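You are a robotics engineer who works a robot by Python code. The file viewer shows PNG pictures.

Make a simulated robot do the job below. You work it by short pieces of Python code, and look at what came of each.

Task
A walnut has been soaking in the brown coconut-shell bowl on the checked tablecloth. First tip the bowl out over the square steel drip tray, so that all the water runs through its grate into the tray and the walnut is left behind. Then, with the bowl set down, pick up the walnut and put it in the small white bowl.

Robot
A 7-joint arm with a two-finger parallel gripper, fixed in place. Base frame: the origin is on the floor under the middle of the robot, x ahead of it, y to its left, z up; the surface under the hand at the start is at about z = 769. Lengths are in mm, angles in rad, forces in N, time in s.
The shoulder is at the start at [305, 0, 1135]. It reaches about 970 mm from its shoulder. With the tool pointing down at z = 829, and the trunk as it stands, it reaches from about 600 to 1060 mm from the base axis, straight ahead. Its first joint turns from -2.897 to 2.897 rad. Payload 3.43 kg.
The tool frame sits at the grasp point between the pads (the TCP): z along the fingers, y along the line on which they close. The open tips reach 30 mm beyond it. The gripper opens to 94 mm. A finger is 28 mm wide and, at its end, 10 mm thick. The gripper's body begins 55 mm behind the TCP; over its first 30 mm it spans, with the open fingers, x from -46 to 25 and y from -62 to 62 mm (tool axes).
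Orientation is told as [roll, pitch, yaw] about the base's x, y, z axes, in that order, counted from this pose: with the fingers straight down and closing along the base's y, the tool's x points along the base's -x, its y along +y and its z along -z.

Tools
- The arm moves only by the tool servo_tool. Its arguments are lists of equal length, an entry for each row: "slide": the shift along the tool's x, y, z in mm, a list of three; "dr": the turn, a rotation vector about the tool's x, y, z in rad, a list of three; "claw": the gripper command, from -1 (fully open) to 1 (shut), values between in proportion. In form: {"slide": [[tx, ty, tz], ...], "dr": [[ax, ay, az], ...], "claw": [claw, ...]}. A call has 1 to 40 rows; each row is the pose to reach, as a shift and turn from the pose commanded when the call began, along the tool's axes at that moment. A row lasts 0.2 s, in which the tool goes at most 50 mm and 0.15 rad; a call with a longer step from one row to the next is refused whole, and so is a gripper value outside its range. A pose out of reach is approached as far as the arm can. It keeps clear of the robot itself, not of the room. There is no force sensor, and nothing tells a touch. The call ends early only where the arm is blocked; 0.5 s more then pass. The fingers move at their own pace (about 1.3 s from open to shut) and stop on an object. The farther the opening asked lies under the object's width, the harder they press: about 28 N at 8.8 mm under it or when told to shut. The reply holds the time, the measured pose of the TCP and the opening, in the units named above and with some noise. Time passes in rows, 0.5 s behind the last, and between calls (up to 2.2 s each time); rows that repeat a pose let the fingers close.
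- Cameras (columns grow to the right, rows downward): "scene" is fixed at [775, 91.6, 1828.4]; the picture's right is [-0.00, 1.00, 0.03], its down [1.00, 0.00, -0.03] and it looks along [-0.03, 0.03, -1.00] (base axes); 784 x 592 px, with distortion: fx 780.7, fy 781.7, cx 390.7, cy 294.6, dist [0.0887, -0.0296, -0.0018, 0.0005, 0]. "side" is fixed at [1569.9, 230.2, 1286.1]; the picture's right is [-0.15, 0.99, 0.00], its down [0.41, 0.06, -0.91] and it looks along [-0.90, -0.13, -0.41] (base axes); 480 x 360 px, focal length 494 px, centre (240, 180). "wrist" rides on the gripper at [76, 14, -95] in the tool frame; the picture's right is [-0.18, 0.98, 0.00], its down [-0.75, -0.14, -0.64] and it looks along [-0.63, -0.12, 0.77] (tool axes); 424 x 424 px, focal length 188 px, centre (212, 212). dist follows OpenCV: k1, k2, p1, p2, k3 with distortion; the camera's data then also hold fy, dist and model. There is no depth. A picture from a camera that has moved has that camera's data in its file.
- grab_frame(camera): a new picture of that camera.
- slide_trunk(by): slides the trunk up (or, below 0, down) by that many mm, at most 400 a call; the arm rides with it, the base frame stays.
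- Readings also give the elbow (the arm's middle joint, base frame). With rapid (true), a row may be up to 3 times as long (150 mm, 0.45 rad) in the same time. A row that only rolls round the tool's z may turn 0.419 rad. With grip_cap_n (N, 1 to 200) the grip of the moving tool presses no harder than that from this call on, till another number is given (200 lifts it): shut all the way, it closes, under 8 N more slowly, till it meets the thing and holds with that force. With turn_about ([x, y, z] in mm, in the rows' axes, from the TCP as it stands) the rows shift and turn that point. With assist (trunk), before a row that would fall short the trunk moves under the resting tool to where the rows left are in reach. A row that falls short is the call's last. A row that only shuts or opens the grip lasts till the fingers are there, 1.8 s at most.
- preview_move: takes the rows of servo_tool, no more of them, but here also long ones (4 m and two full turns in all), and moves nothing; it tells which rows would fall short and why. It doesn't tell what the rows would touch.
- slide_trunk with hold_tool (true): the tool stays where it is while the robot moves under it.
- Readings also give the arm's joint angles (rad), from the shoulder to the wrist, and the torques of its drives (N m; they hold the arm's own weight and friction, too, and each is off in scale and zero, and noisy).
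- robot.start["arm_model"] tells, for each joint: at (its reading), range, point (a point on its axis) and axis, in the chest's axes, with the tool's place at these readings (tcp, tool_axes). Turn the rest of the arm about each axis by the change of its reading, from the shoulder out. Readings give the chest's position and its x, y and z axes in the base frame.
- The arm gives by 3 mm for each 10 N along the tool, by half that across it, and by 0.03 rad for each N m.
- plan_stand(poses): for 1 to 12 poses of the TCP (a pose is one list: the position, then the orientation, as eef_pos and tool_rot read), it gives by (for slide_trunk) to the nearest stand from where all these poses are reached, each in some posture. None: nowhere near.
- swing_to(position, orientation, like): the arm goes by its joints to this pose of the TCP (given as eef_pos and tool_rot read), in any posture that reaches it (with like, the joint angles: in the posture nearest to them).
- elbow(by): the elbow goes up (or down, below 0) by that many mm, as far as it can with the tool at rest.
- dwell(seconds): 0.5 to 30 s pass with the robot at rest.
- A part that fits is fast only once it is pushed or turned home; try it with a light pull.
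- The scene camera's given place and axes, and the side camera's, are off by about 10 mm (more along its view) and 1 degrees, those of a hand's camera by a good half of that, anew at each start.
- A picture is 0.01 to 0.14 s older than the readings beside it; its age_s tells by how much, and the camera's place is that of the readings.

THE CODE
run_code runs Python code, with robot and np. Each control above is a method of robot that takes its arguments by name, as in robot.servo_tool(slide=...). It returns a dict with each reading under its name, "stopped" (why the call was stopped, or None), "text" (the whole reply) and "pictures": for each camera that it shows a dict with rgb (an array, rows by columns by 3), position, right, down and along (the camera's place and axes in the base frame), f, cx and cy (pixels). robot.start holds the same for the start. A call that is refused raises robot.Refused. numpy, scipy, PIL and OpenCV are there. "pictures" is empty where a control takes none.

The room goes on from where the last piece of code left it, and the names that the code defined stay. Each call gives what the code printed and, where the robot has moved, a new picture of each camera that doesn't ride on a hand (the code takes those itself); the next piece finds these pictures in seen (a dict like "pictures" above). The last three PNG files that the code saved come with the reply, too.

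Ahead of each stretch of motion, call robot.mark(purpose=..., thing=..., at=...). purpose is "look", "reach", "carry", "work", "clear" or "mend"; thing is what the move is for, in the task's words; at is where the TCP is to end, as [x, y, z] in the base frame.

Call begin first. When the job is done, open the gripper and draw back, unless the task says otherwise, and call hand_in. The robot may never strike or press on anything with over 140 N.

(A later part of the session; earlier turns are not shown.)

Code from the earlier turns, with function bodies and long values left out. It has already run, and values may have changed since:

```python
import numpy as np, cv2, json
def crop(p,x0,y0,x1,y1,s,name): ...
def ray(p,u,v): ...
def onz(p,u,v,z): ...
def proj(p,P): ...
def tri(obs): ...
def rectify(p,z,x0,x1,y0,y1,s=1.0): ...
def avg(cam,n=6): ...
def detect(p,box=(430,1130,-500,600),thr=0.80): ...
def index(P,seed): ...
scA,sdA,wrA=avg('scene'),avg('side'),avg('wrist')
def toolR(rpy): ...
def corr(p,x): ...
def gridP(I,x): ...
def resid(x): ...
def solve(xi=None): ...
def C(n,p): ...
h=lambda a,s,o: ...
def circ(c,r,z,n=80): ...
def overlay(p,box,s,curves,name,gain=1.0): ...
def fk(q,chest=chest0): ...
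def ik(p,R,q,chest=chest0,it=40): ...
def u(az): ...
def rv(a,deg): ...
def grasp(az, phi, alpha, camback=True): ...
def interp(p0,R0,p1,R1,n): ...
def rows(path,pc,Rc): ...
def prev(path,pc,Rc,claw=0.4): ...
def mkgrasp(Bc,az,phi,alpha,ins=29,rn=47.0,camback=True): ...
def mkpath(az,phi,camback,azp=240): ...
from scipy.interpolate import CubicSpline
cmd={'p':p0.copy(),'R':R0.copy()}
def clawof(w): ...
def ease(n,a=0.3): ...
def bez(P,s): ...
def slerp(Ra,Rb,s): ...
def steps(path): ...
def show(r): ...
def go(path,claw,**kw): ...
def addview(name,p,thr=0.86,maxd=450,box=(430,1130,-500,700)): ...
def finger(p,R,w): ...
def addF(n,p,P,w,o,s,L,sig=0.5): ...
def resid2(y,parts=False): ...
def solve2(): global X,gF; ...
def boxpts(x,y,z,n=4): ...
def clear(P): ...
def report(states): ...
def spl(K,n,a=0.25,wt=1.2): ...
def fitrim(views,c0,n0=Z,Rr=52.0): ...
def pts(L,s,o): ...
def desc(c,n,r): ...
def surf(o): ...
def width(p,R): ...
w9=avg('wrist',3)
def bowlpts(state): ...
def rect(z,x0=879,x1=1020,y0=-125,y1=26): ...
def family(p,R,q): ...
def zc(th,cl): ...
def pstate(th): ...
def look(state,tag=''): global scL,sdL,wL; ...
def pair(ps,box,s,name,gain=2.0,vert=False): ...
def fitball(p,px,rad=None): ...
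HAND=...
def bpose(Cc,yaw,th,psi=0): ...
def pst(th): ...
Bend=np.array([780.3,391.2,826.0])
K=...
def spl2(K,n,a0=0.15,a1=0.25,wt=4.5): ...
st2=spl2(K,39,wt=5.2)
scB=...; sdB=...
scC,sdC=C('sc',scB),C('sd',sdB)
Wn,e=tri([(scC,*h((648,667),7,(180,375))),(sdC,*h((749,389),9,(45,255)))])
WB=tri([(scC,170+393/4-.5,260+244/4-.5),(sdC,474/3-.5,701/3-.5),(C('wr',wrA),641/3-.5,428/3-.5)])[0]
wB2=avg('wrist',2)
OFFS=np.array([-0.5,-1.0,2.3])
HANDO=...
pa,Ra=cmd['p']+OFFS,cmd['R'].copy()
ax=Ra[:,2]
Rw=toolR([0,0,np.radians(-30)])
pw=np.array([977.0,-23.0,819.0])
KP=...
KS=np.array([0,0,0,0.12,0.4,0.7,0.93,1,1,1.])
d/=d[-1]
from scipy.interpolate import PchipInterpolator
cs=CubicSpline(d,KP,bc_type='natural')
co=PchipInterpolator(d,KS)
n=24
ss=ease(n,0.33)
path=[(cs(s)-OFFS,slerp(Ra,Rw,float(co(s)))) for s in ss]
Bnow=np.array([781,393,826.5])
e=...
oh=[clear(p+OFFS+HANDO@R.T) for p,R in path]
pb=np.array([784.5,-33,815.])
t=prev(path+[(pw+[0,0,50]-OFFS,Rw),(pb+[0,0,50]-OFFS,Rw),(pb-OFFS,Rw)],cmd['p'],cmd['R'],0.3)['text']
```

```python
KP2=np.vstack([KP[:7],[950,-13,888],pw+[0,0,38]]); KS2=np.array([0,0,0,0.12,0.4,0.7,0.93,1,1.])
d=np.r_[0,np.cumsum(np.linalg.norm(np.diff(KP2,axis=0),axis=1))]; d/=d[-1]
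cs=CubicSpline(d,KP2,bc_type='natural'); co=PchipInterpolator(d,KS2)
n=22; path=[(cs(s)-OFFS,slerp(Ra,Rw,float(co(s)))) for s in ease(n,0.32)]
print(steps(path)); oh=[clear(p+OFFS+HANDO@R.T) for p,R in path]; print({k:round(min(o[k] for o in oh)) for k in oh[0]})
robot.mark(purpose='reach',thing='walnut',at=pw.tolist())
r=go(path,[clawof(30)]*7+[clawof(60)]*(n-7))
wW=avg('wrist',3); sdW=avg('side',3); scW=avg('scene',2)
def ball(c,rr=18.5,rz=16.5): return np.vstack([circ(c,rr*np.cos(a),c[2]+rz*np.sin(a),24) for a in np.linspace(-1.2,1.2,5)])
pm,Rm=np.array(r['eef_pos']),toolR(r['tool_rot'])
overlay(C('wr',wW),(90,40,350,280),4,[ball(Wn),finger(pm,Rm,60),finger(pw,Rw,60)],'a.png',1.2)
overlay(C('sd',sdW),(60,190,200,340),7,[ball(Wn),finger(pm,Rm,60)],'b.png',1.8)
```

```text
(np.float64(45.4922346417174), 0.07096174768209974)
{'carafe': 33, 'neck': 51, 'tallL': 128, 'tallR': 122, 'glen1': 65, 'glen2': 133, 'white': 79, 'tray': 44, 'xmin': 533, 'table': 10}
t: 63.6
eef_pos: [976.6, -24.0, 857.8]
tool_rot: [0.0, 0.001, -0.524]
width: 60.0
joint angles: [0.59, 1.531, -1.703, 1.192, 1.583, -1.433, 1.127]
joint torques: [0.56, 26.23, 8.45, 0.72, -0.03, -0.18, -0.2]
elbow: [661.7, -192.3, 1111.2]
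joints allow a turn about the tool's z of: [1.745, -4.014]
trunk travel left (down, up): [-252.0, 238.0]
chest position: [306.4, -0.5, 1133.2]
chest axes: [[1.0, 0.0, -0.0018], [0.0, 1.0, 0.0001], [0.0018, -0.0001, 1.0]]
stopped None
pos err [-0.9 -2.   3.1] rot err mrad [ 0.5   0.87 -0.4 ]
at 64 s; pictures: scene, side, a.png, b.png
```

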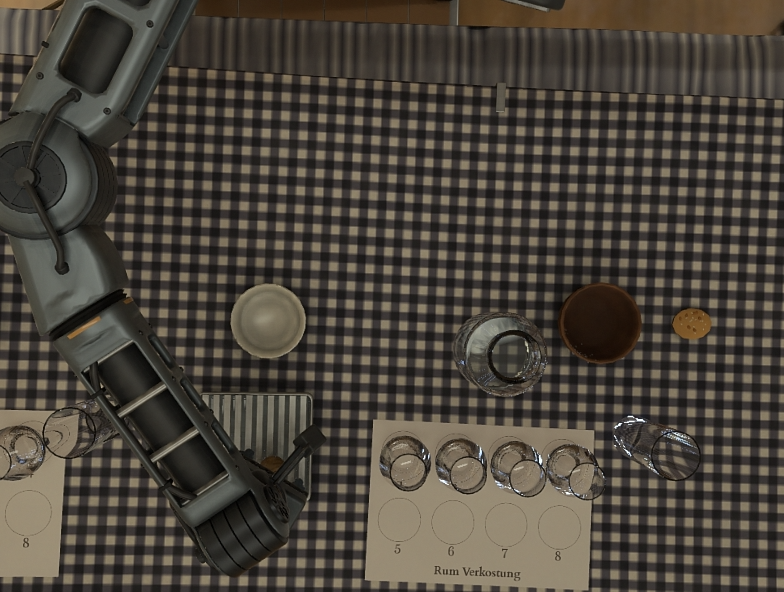

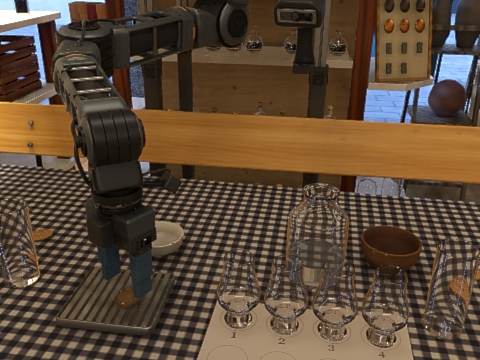

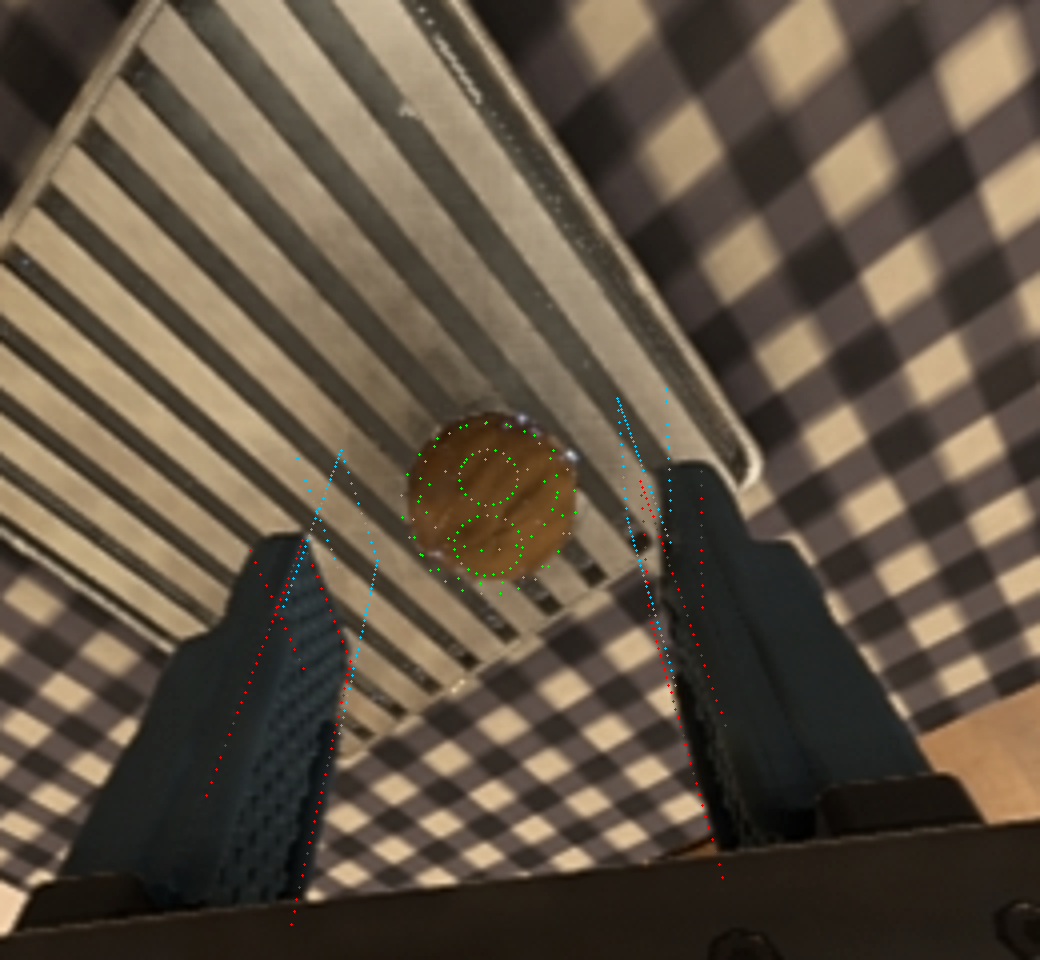

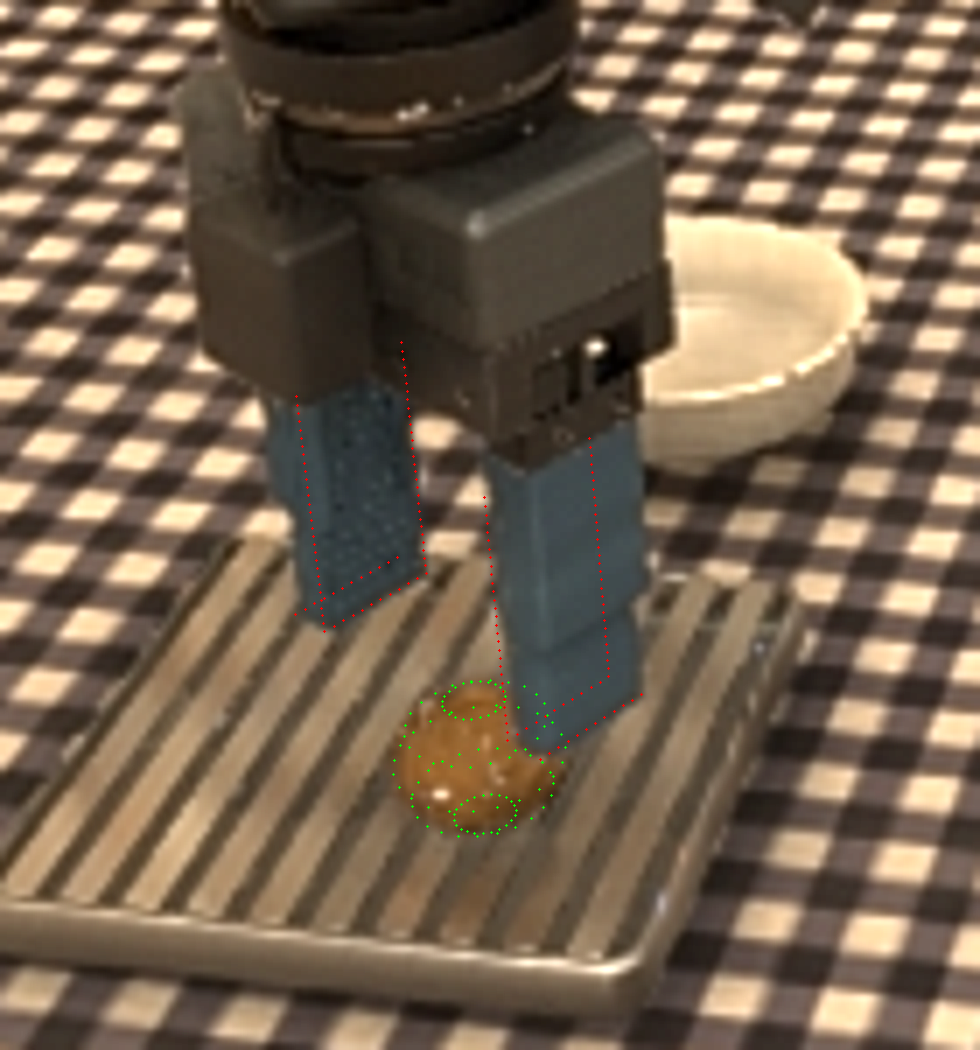

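```python
OFFS=np.array([-0.8,-1.6,2.7])
pw=np.array([976.4,-22.4,819.0]); pa=cmd['p'].copy()
path=[(pa+(pw-OFFS-pa)*s,Rw) for s in ease(5,0.5)]; path+=[path[-1]]*5
robot.mark(purpose='reach',thing='walnut',at=pw.tolist())
r=go(path,[clawof(60)]*5+[1.0]*5)
wW=avg('wrist',2); sdW=avg('side',3)
overlay(C('wr',wW),(90,80,350,280),4,[ball(Wn)],'a.png',1.4)
overlay(C('sd',sdW),(60,190,200,340),7,[],'b.png',1.8)
```

```text
t: 66.4
eef_pos: [978.2, -22.7, 818.8]
tool_rot: [0.0, 0.0, -0.524]
width: 34.4
joint angles: [0.578, 1.471, -1.716, 1.157, 1.538, -1.396, 1.115]
joint torques: [0.6, 25.96, 8.42, 0.87, 0.07, -0.19, -0.24]
elbow: [661.3, -185.0, 1088.1]
joints allow a turn about the tool's z of: [1.92, -4.014]
trunk travel left (down, up): [-252.0, 238.0]
chest position: [306.4, -0.5, 1133.2]
chest axes: [[1.0, 0.0, -0.0018], [0.0, 1.0, 0.0001], [0.0018, -0.0001, 1.0]]
stopped None
pos err [ 1.  -1.9  2.5] rot err mrad [ 0.   0.  -0.4]
at 66 s; pictures: scene, side, a.png, b.png
```

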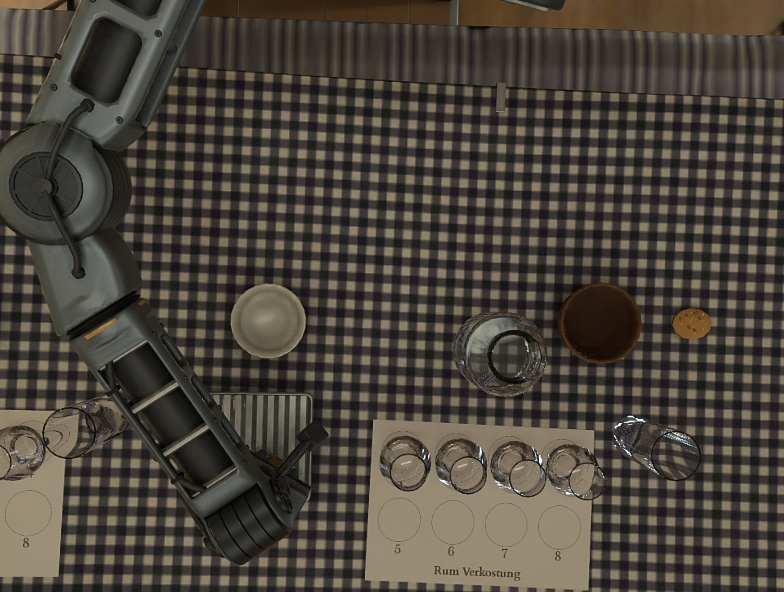

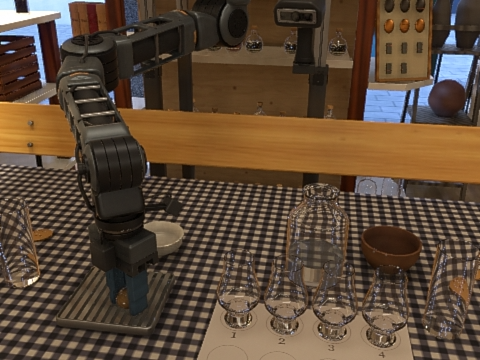

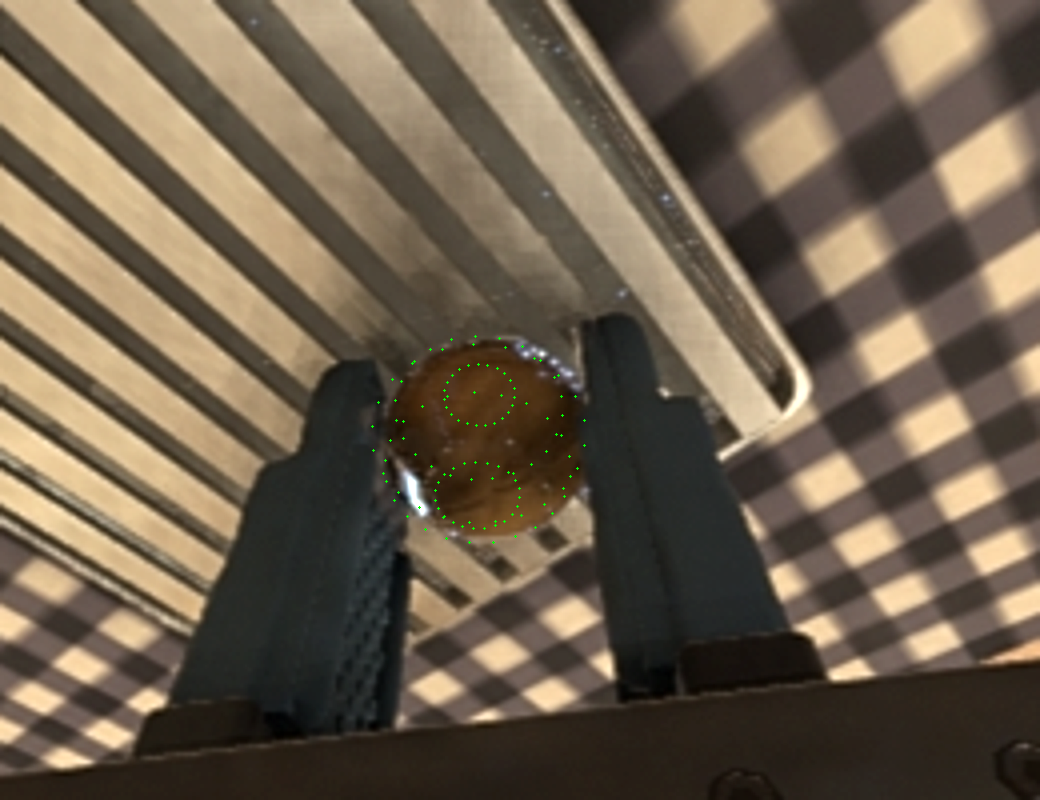

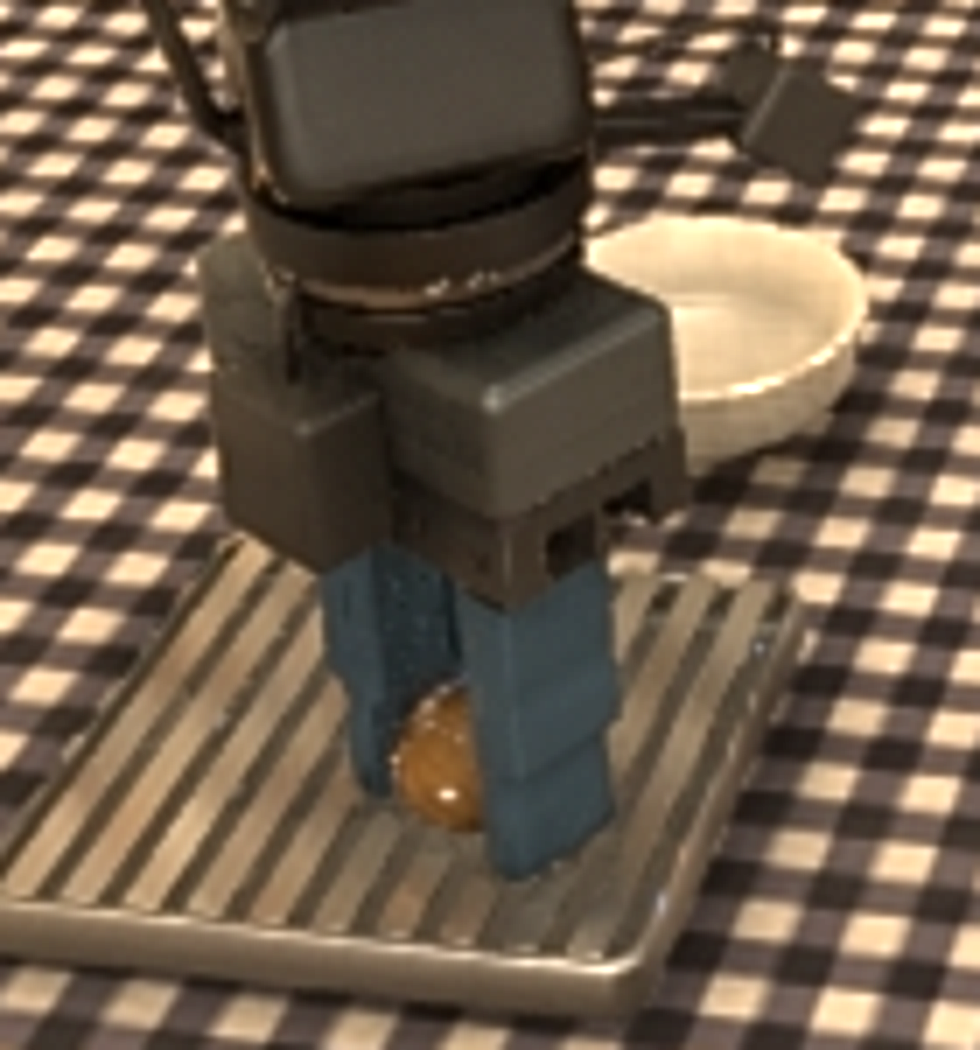

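```python
OFFS=np.array([0,-1.6,2.5])
pa=cmd['p']+OFFS; pb=np.array([784.5,-33.0,816.0])
path=[(bez([pa,pa+[0,0,55],(pa+pb)/2+[0,0,75],pb+[0,0,75],pb+[0,0,35],pb],s)-OFFS,Rw) for s in ease(15,0.4)]
print(steps(path)); print(np.array([p+OFFS for p,R in path]).round())
robot.mark(purpose='carry',thing='walnut',at=pb.tolist())
r=go(path,1.0)
wP=avg('wrist',2); sdP=avg('side',3)
overlay(C('wr',wP),(90,60,350,280),4,[circ(WB,49,801)],'a.png',1.2)
overlay(C('sd',sdP),(110,170,210,270),10,[],'b.png',1.6)
```

```text
(np.float64(37.18122948980739), 0.0)
[[977. -22. 819.]
 [977. -22. 824.]
 [974. -23. 834.]
 [963. -23. 849.]
 [939. -24. 864.]
 [905. -26. 874.]
 [868. -28. 878.]
 [835. -30. 876.]
 [809. -32. 867.]
 [793. -33. 854.]
 [786. -33. 839.]
 [785. -33. 827.]
 [785. -33. 819.]
 [785. -33. 816.]
 [784. -33. 816.]]
t: 69.7
eef_pos: [783.8, -33.2, 815.5]
tool_rot: [0.0, 0.0, -0.524]
width: 34.4
joint angles: [0.963, 1.504, -1.813, 1.951, 1.415, -1.37, 1.534]
joint torques: [0.71, 20.01, 9.41, 1.99, 0.06, -0.28, -0.11]
elbow: [565.2, -309.2, 1103.7]
joints allow a turn about the tool's z of: [1.571, -4.538]
trunk travel left (down, up): [-252.0, 238.0]
chest position: [306.7, -0.5, 1133.2]
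chest axes: [[1.0, 0.0, -0.0016], [0.0, 1.0, 0.0003], [0.0016, -0.0003, 1.0]]
stopped None
pos err [-0.7 -1.8  2. ] rot err mrad [ 0.   0.  -0.4]
at 70 s; pictures: scene, side, a.png, b.png
```

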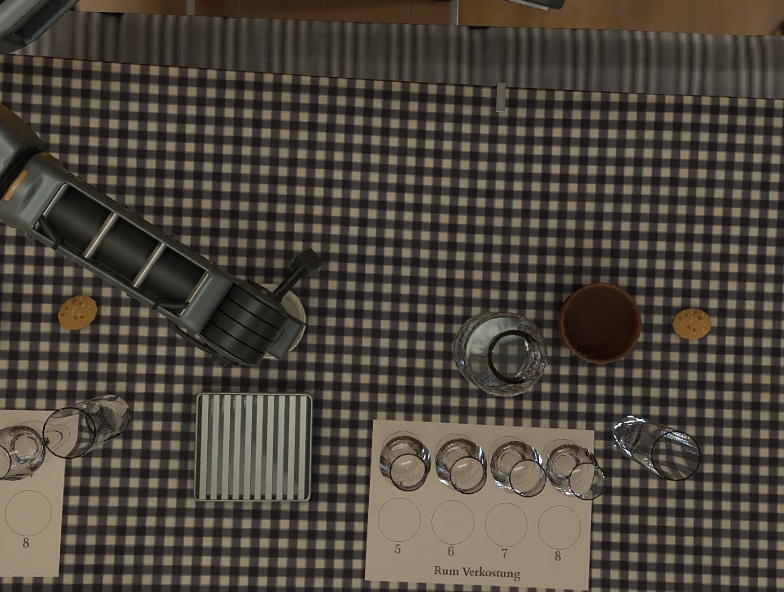

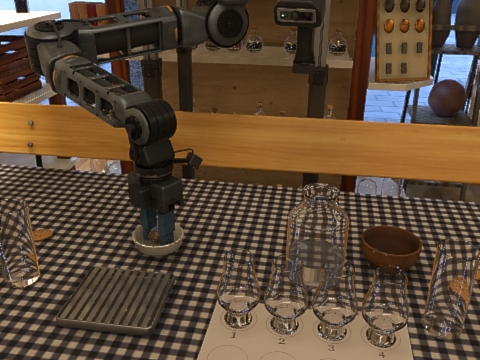

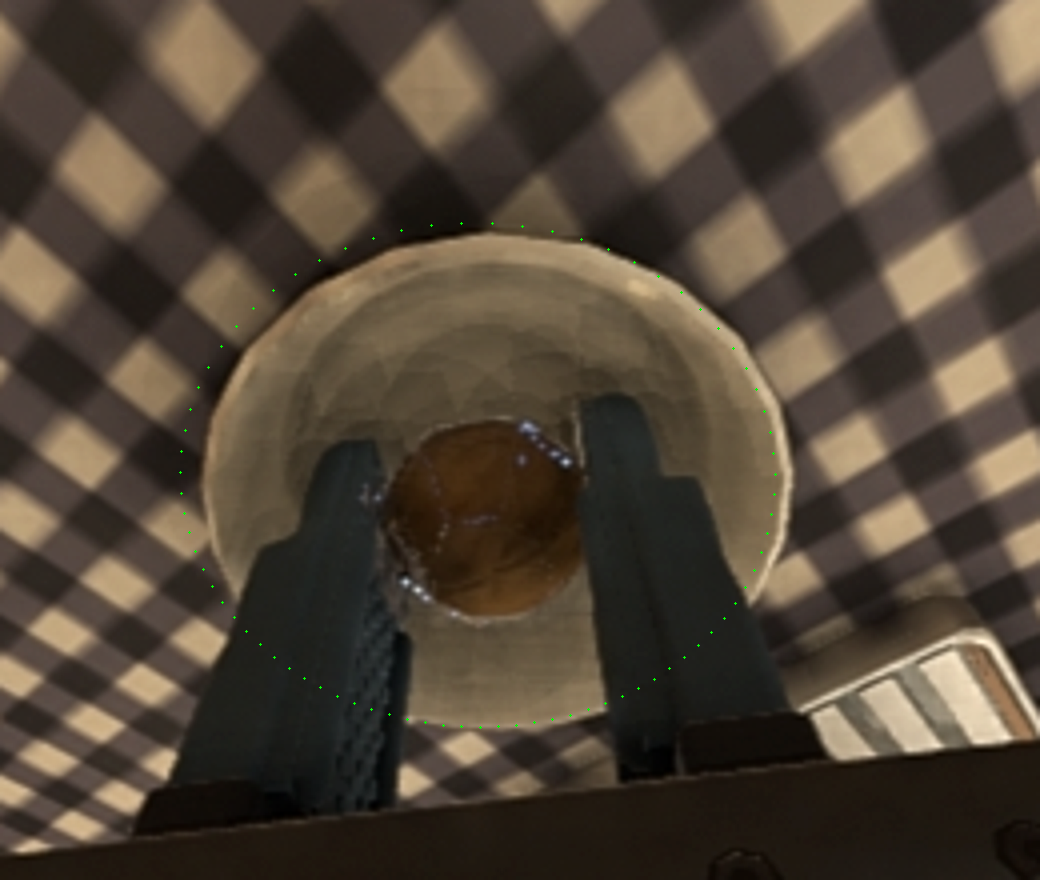

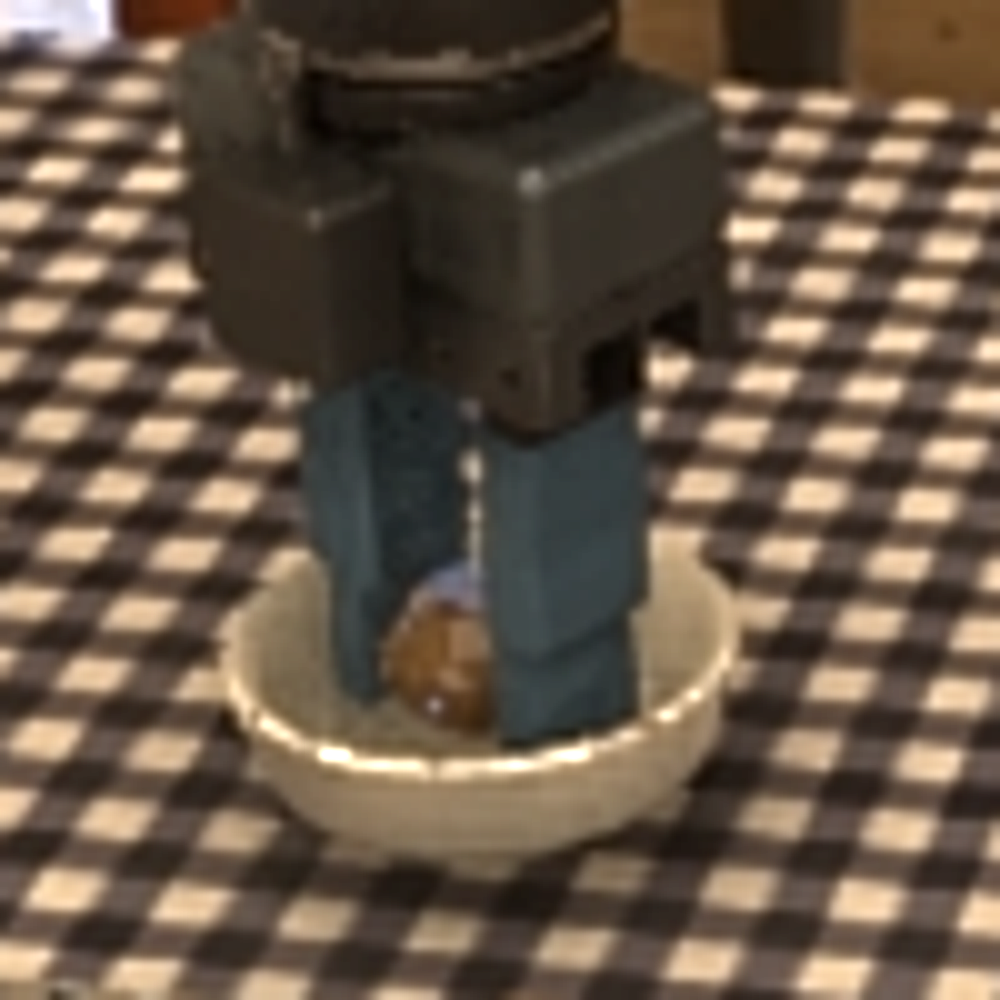

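```python
pe=np.array([735,-33,985.])
robot.mark(purpose='clear',thing='walnut',at=pe.tolist())
r=go([(cmd['p'],cmd['R'])]*3,clawof(46))
if r['width']>43:
    pa=cmd['p'].copy()
    path=[(bez([pa,pa+[0,0,70],pa+[0,0,120],pe-OFFS],s),Rw) for s in ease(9,0.4)]
    print(steps(path),[round(p[2]) for p,R in path])
    r=go(path,[clawof(46)]*3+[-1.0]*6)
wE=avg('wrist',2); sdE=avg('side',4); scE=avg('scene',4)
overlay(C('wr',wE),(0,0,424,290),3,[],'a.png',1.2)
pair([sdA,sdE],(0,170,480,360),3,'b.png',1.4,vert=True)
pair([scA,scE],(0,260,784,592),2,'c.png',1.5,vert=True)
```

```text
t: 70.9
eef_pos: [783.7, -33.5, 816.0]
tool_rot: [0.0, 0.0, -0.524]
width: 46.4
joint angles: [0.965, 1.506, -1.813, 1.951, 1.417, -1.372, 1.534]
joint torques: [0.62, 19.33, 9.09, 1.69, 0.03, -0.21, -0.17]
elbow: [565.2, -309.2, 1103.7]
joints allow a turn about the tool's z of: [1.571, -4.538]
trunk travel left (down, up): [-252.0, 238.0]
chest position: [306.7, -0.5, 1133.2]
chest axes: [[1.0, 0.0, -0.0016], [0.0, 1.0, 0.0003], [0.0016, -0.0003, 1.0]]
stopped None
pos err [-0.8 -2.1  2.5] rot err mrad [ 0.   0.  -0.4]
(np.float64(32.622052913995105), 0.0) [816, 830, 858, 890, 921, 949, 971, 981, 982]
t: 73.2
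eef_pos: [735.9, -34.3, 984.4]
tool_rot: [0.001, -0.002, -0.522]
width: 94.2
joint angles: [1.07, 1.726, -1.527, 2.149, 1.721, -1.52, 1.602]
joint torques: [0.08, 18.41, 9.07, -0.67, 0.11, -0.27, -0.16]
elbow: [530.2, -333.6, 1205.9]
joints allow a turn about the tool's z of: [1.396, -4.538]
trunk travel left (down, up): [-252.0, 238.0]
chest position: [306.9, -0.6, 1137.3]
chest axes: [[1.0, 0.0, -0.0015], [0.0, 1.0, 0.0004], [0.0015, -0.0004, 1.0]]
stopped None
pos err [ 0.9 -2.9  1.9] rot err mrad [-0.13 -2.23  1.6 ]
at 73 s; pictures: scene, side, a.png, b.png, c.png
```

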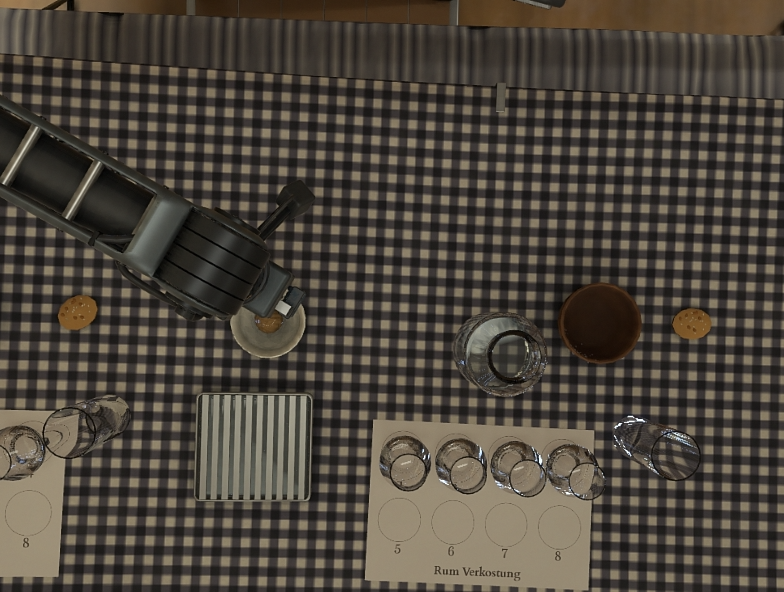

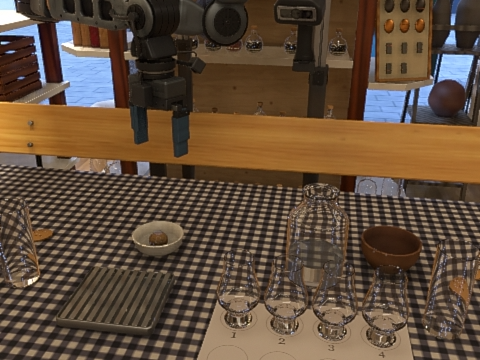

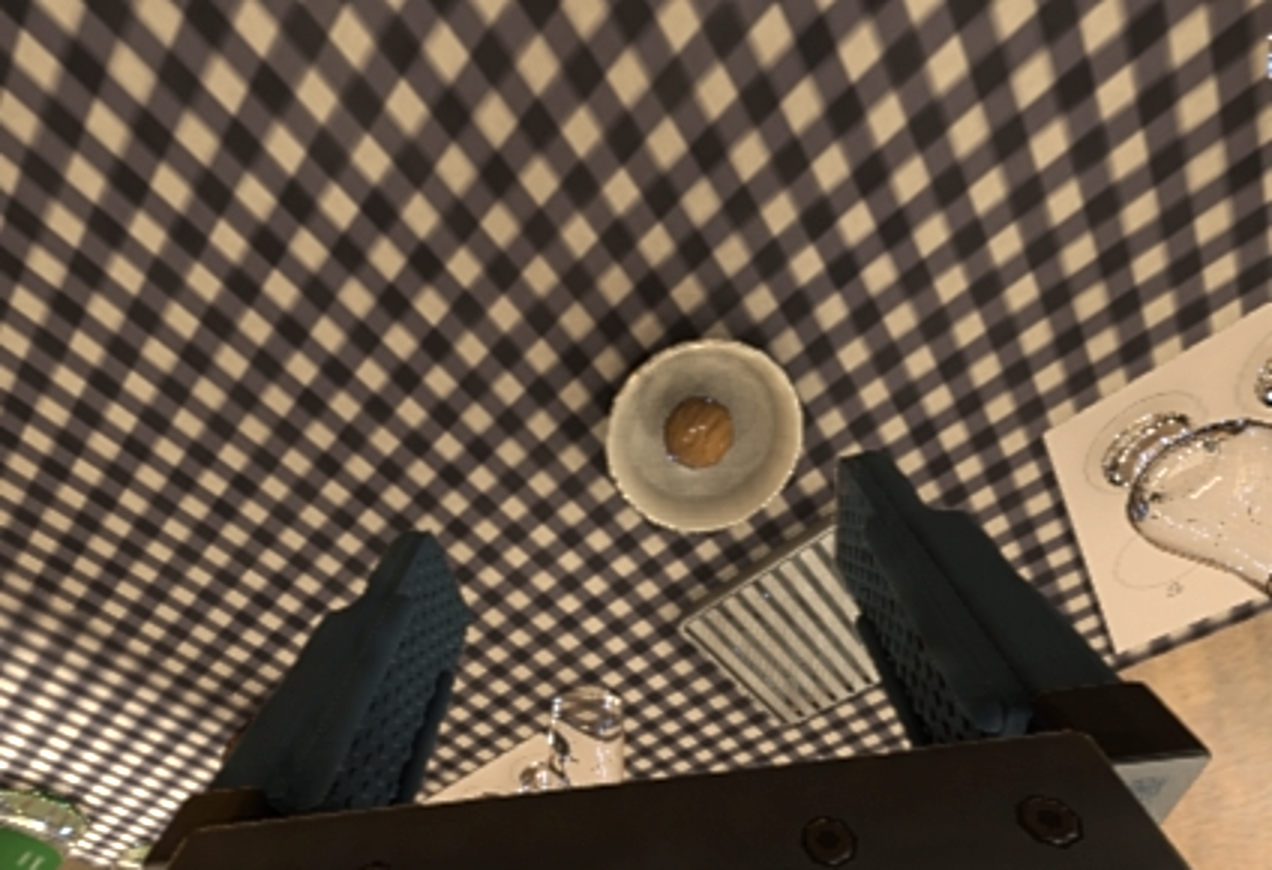

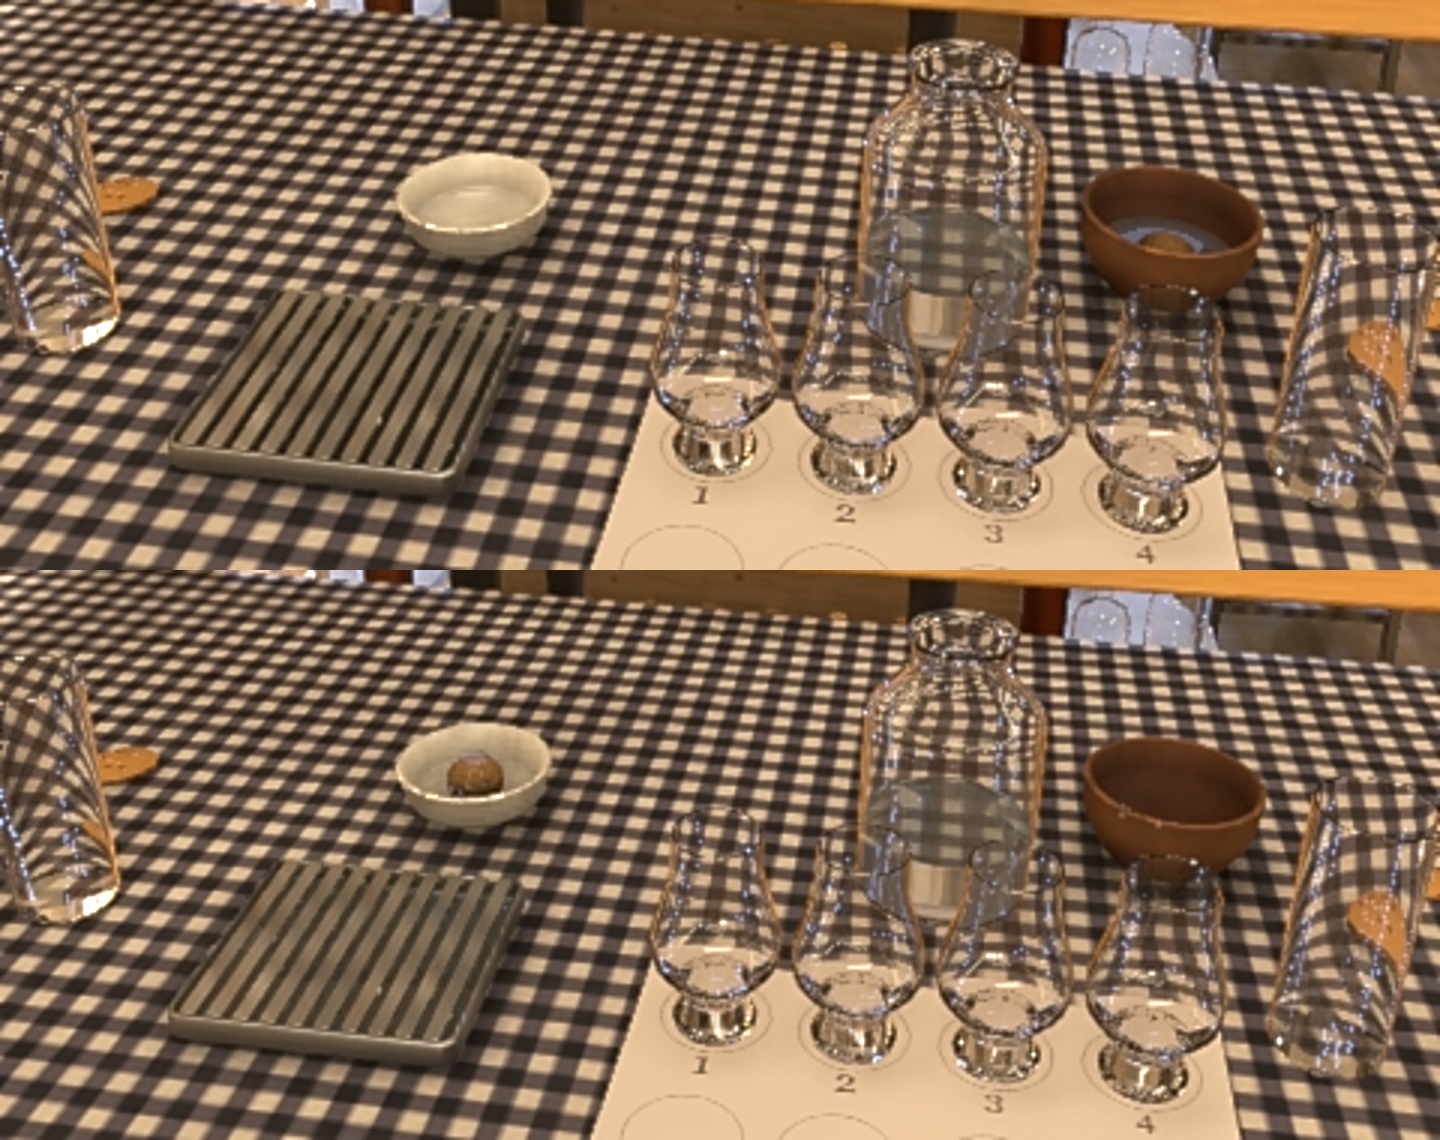

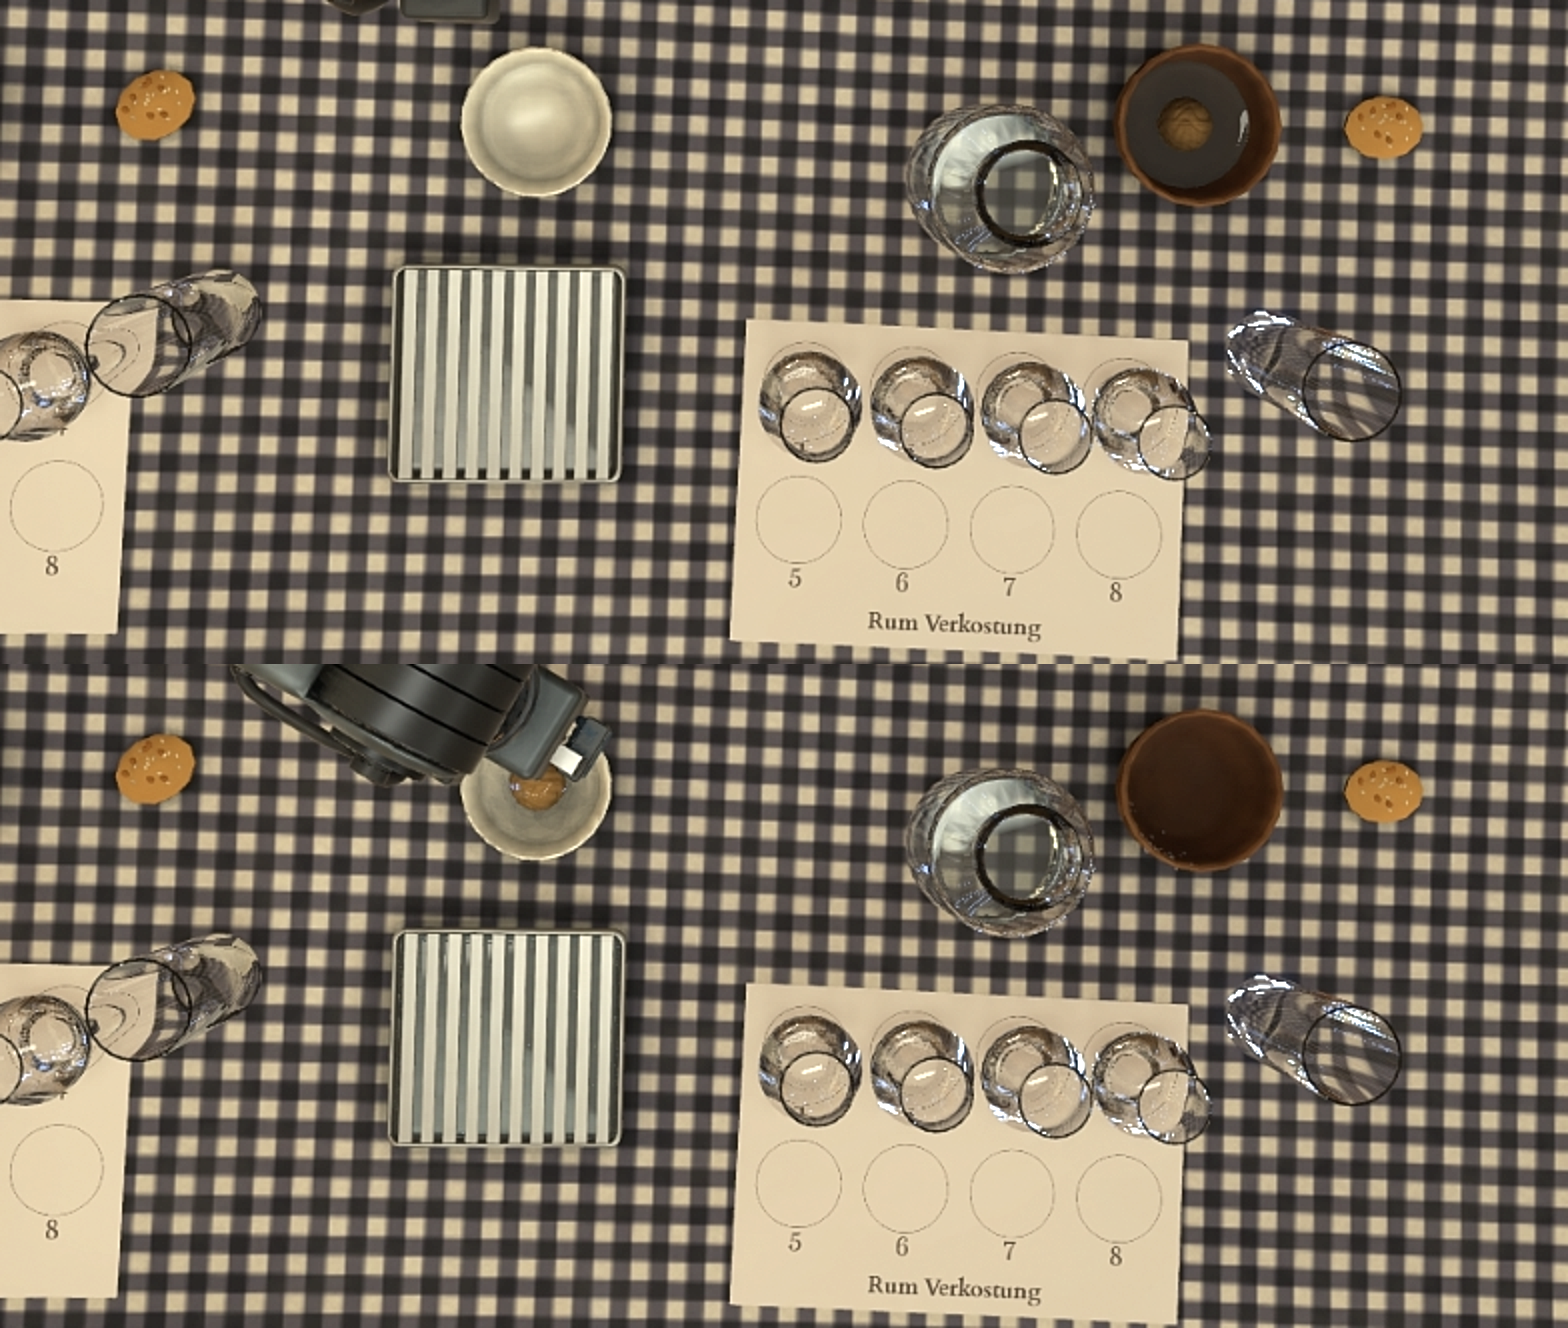

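Request:
hand_in()

```text
Handed in.
```

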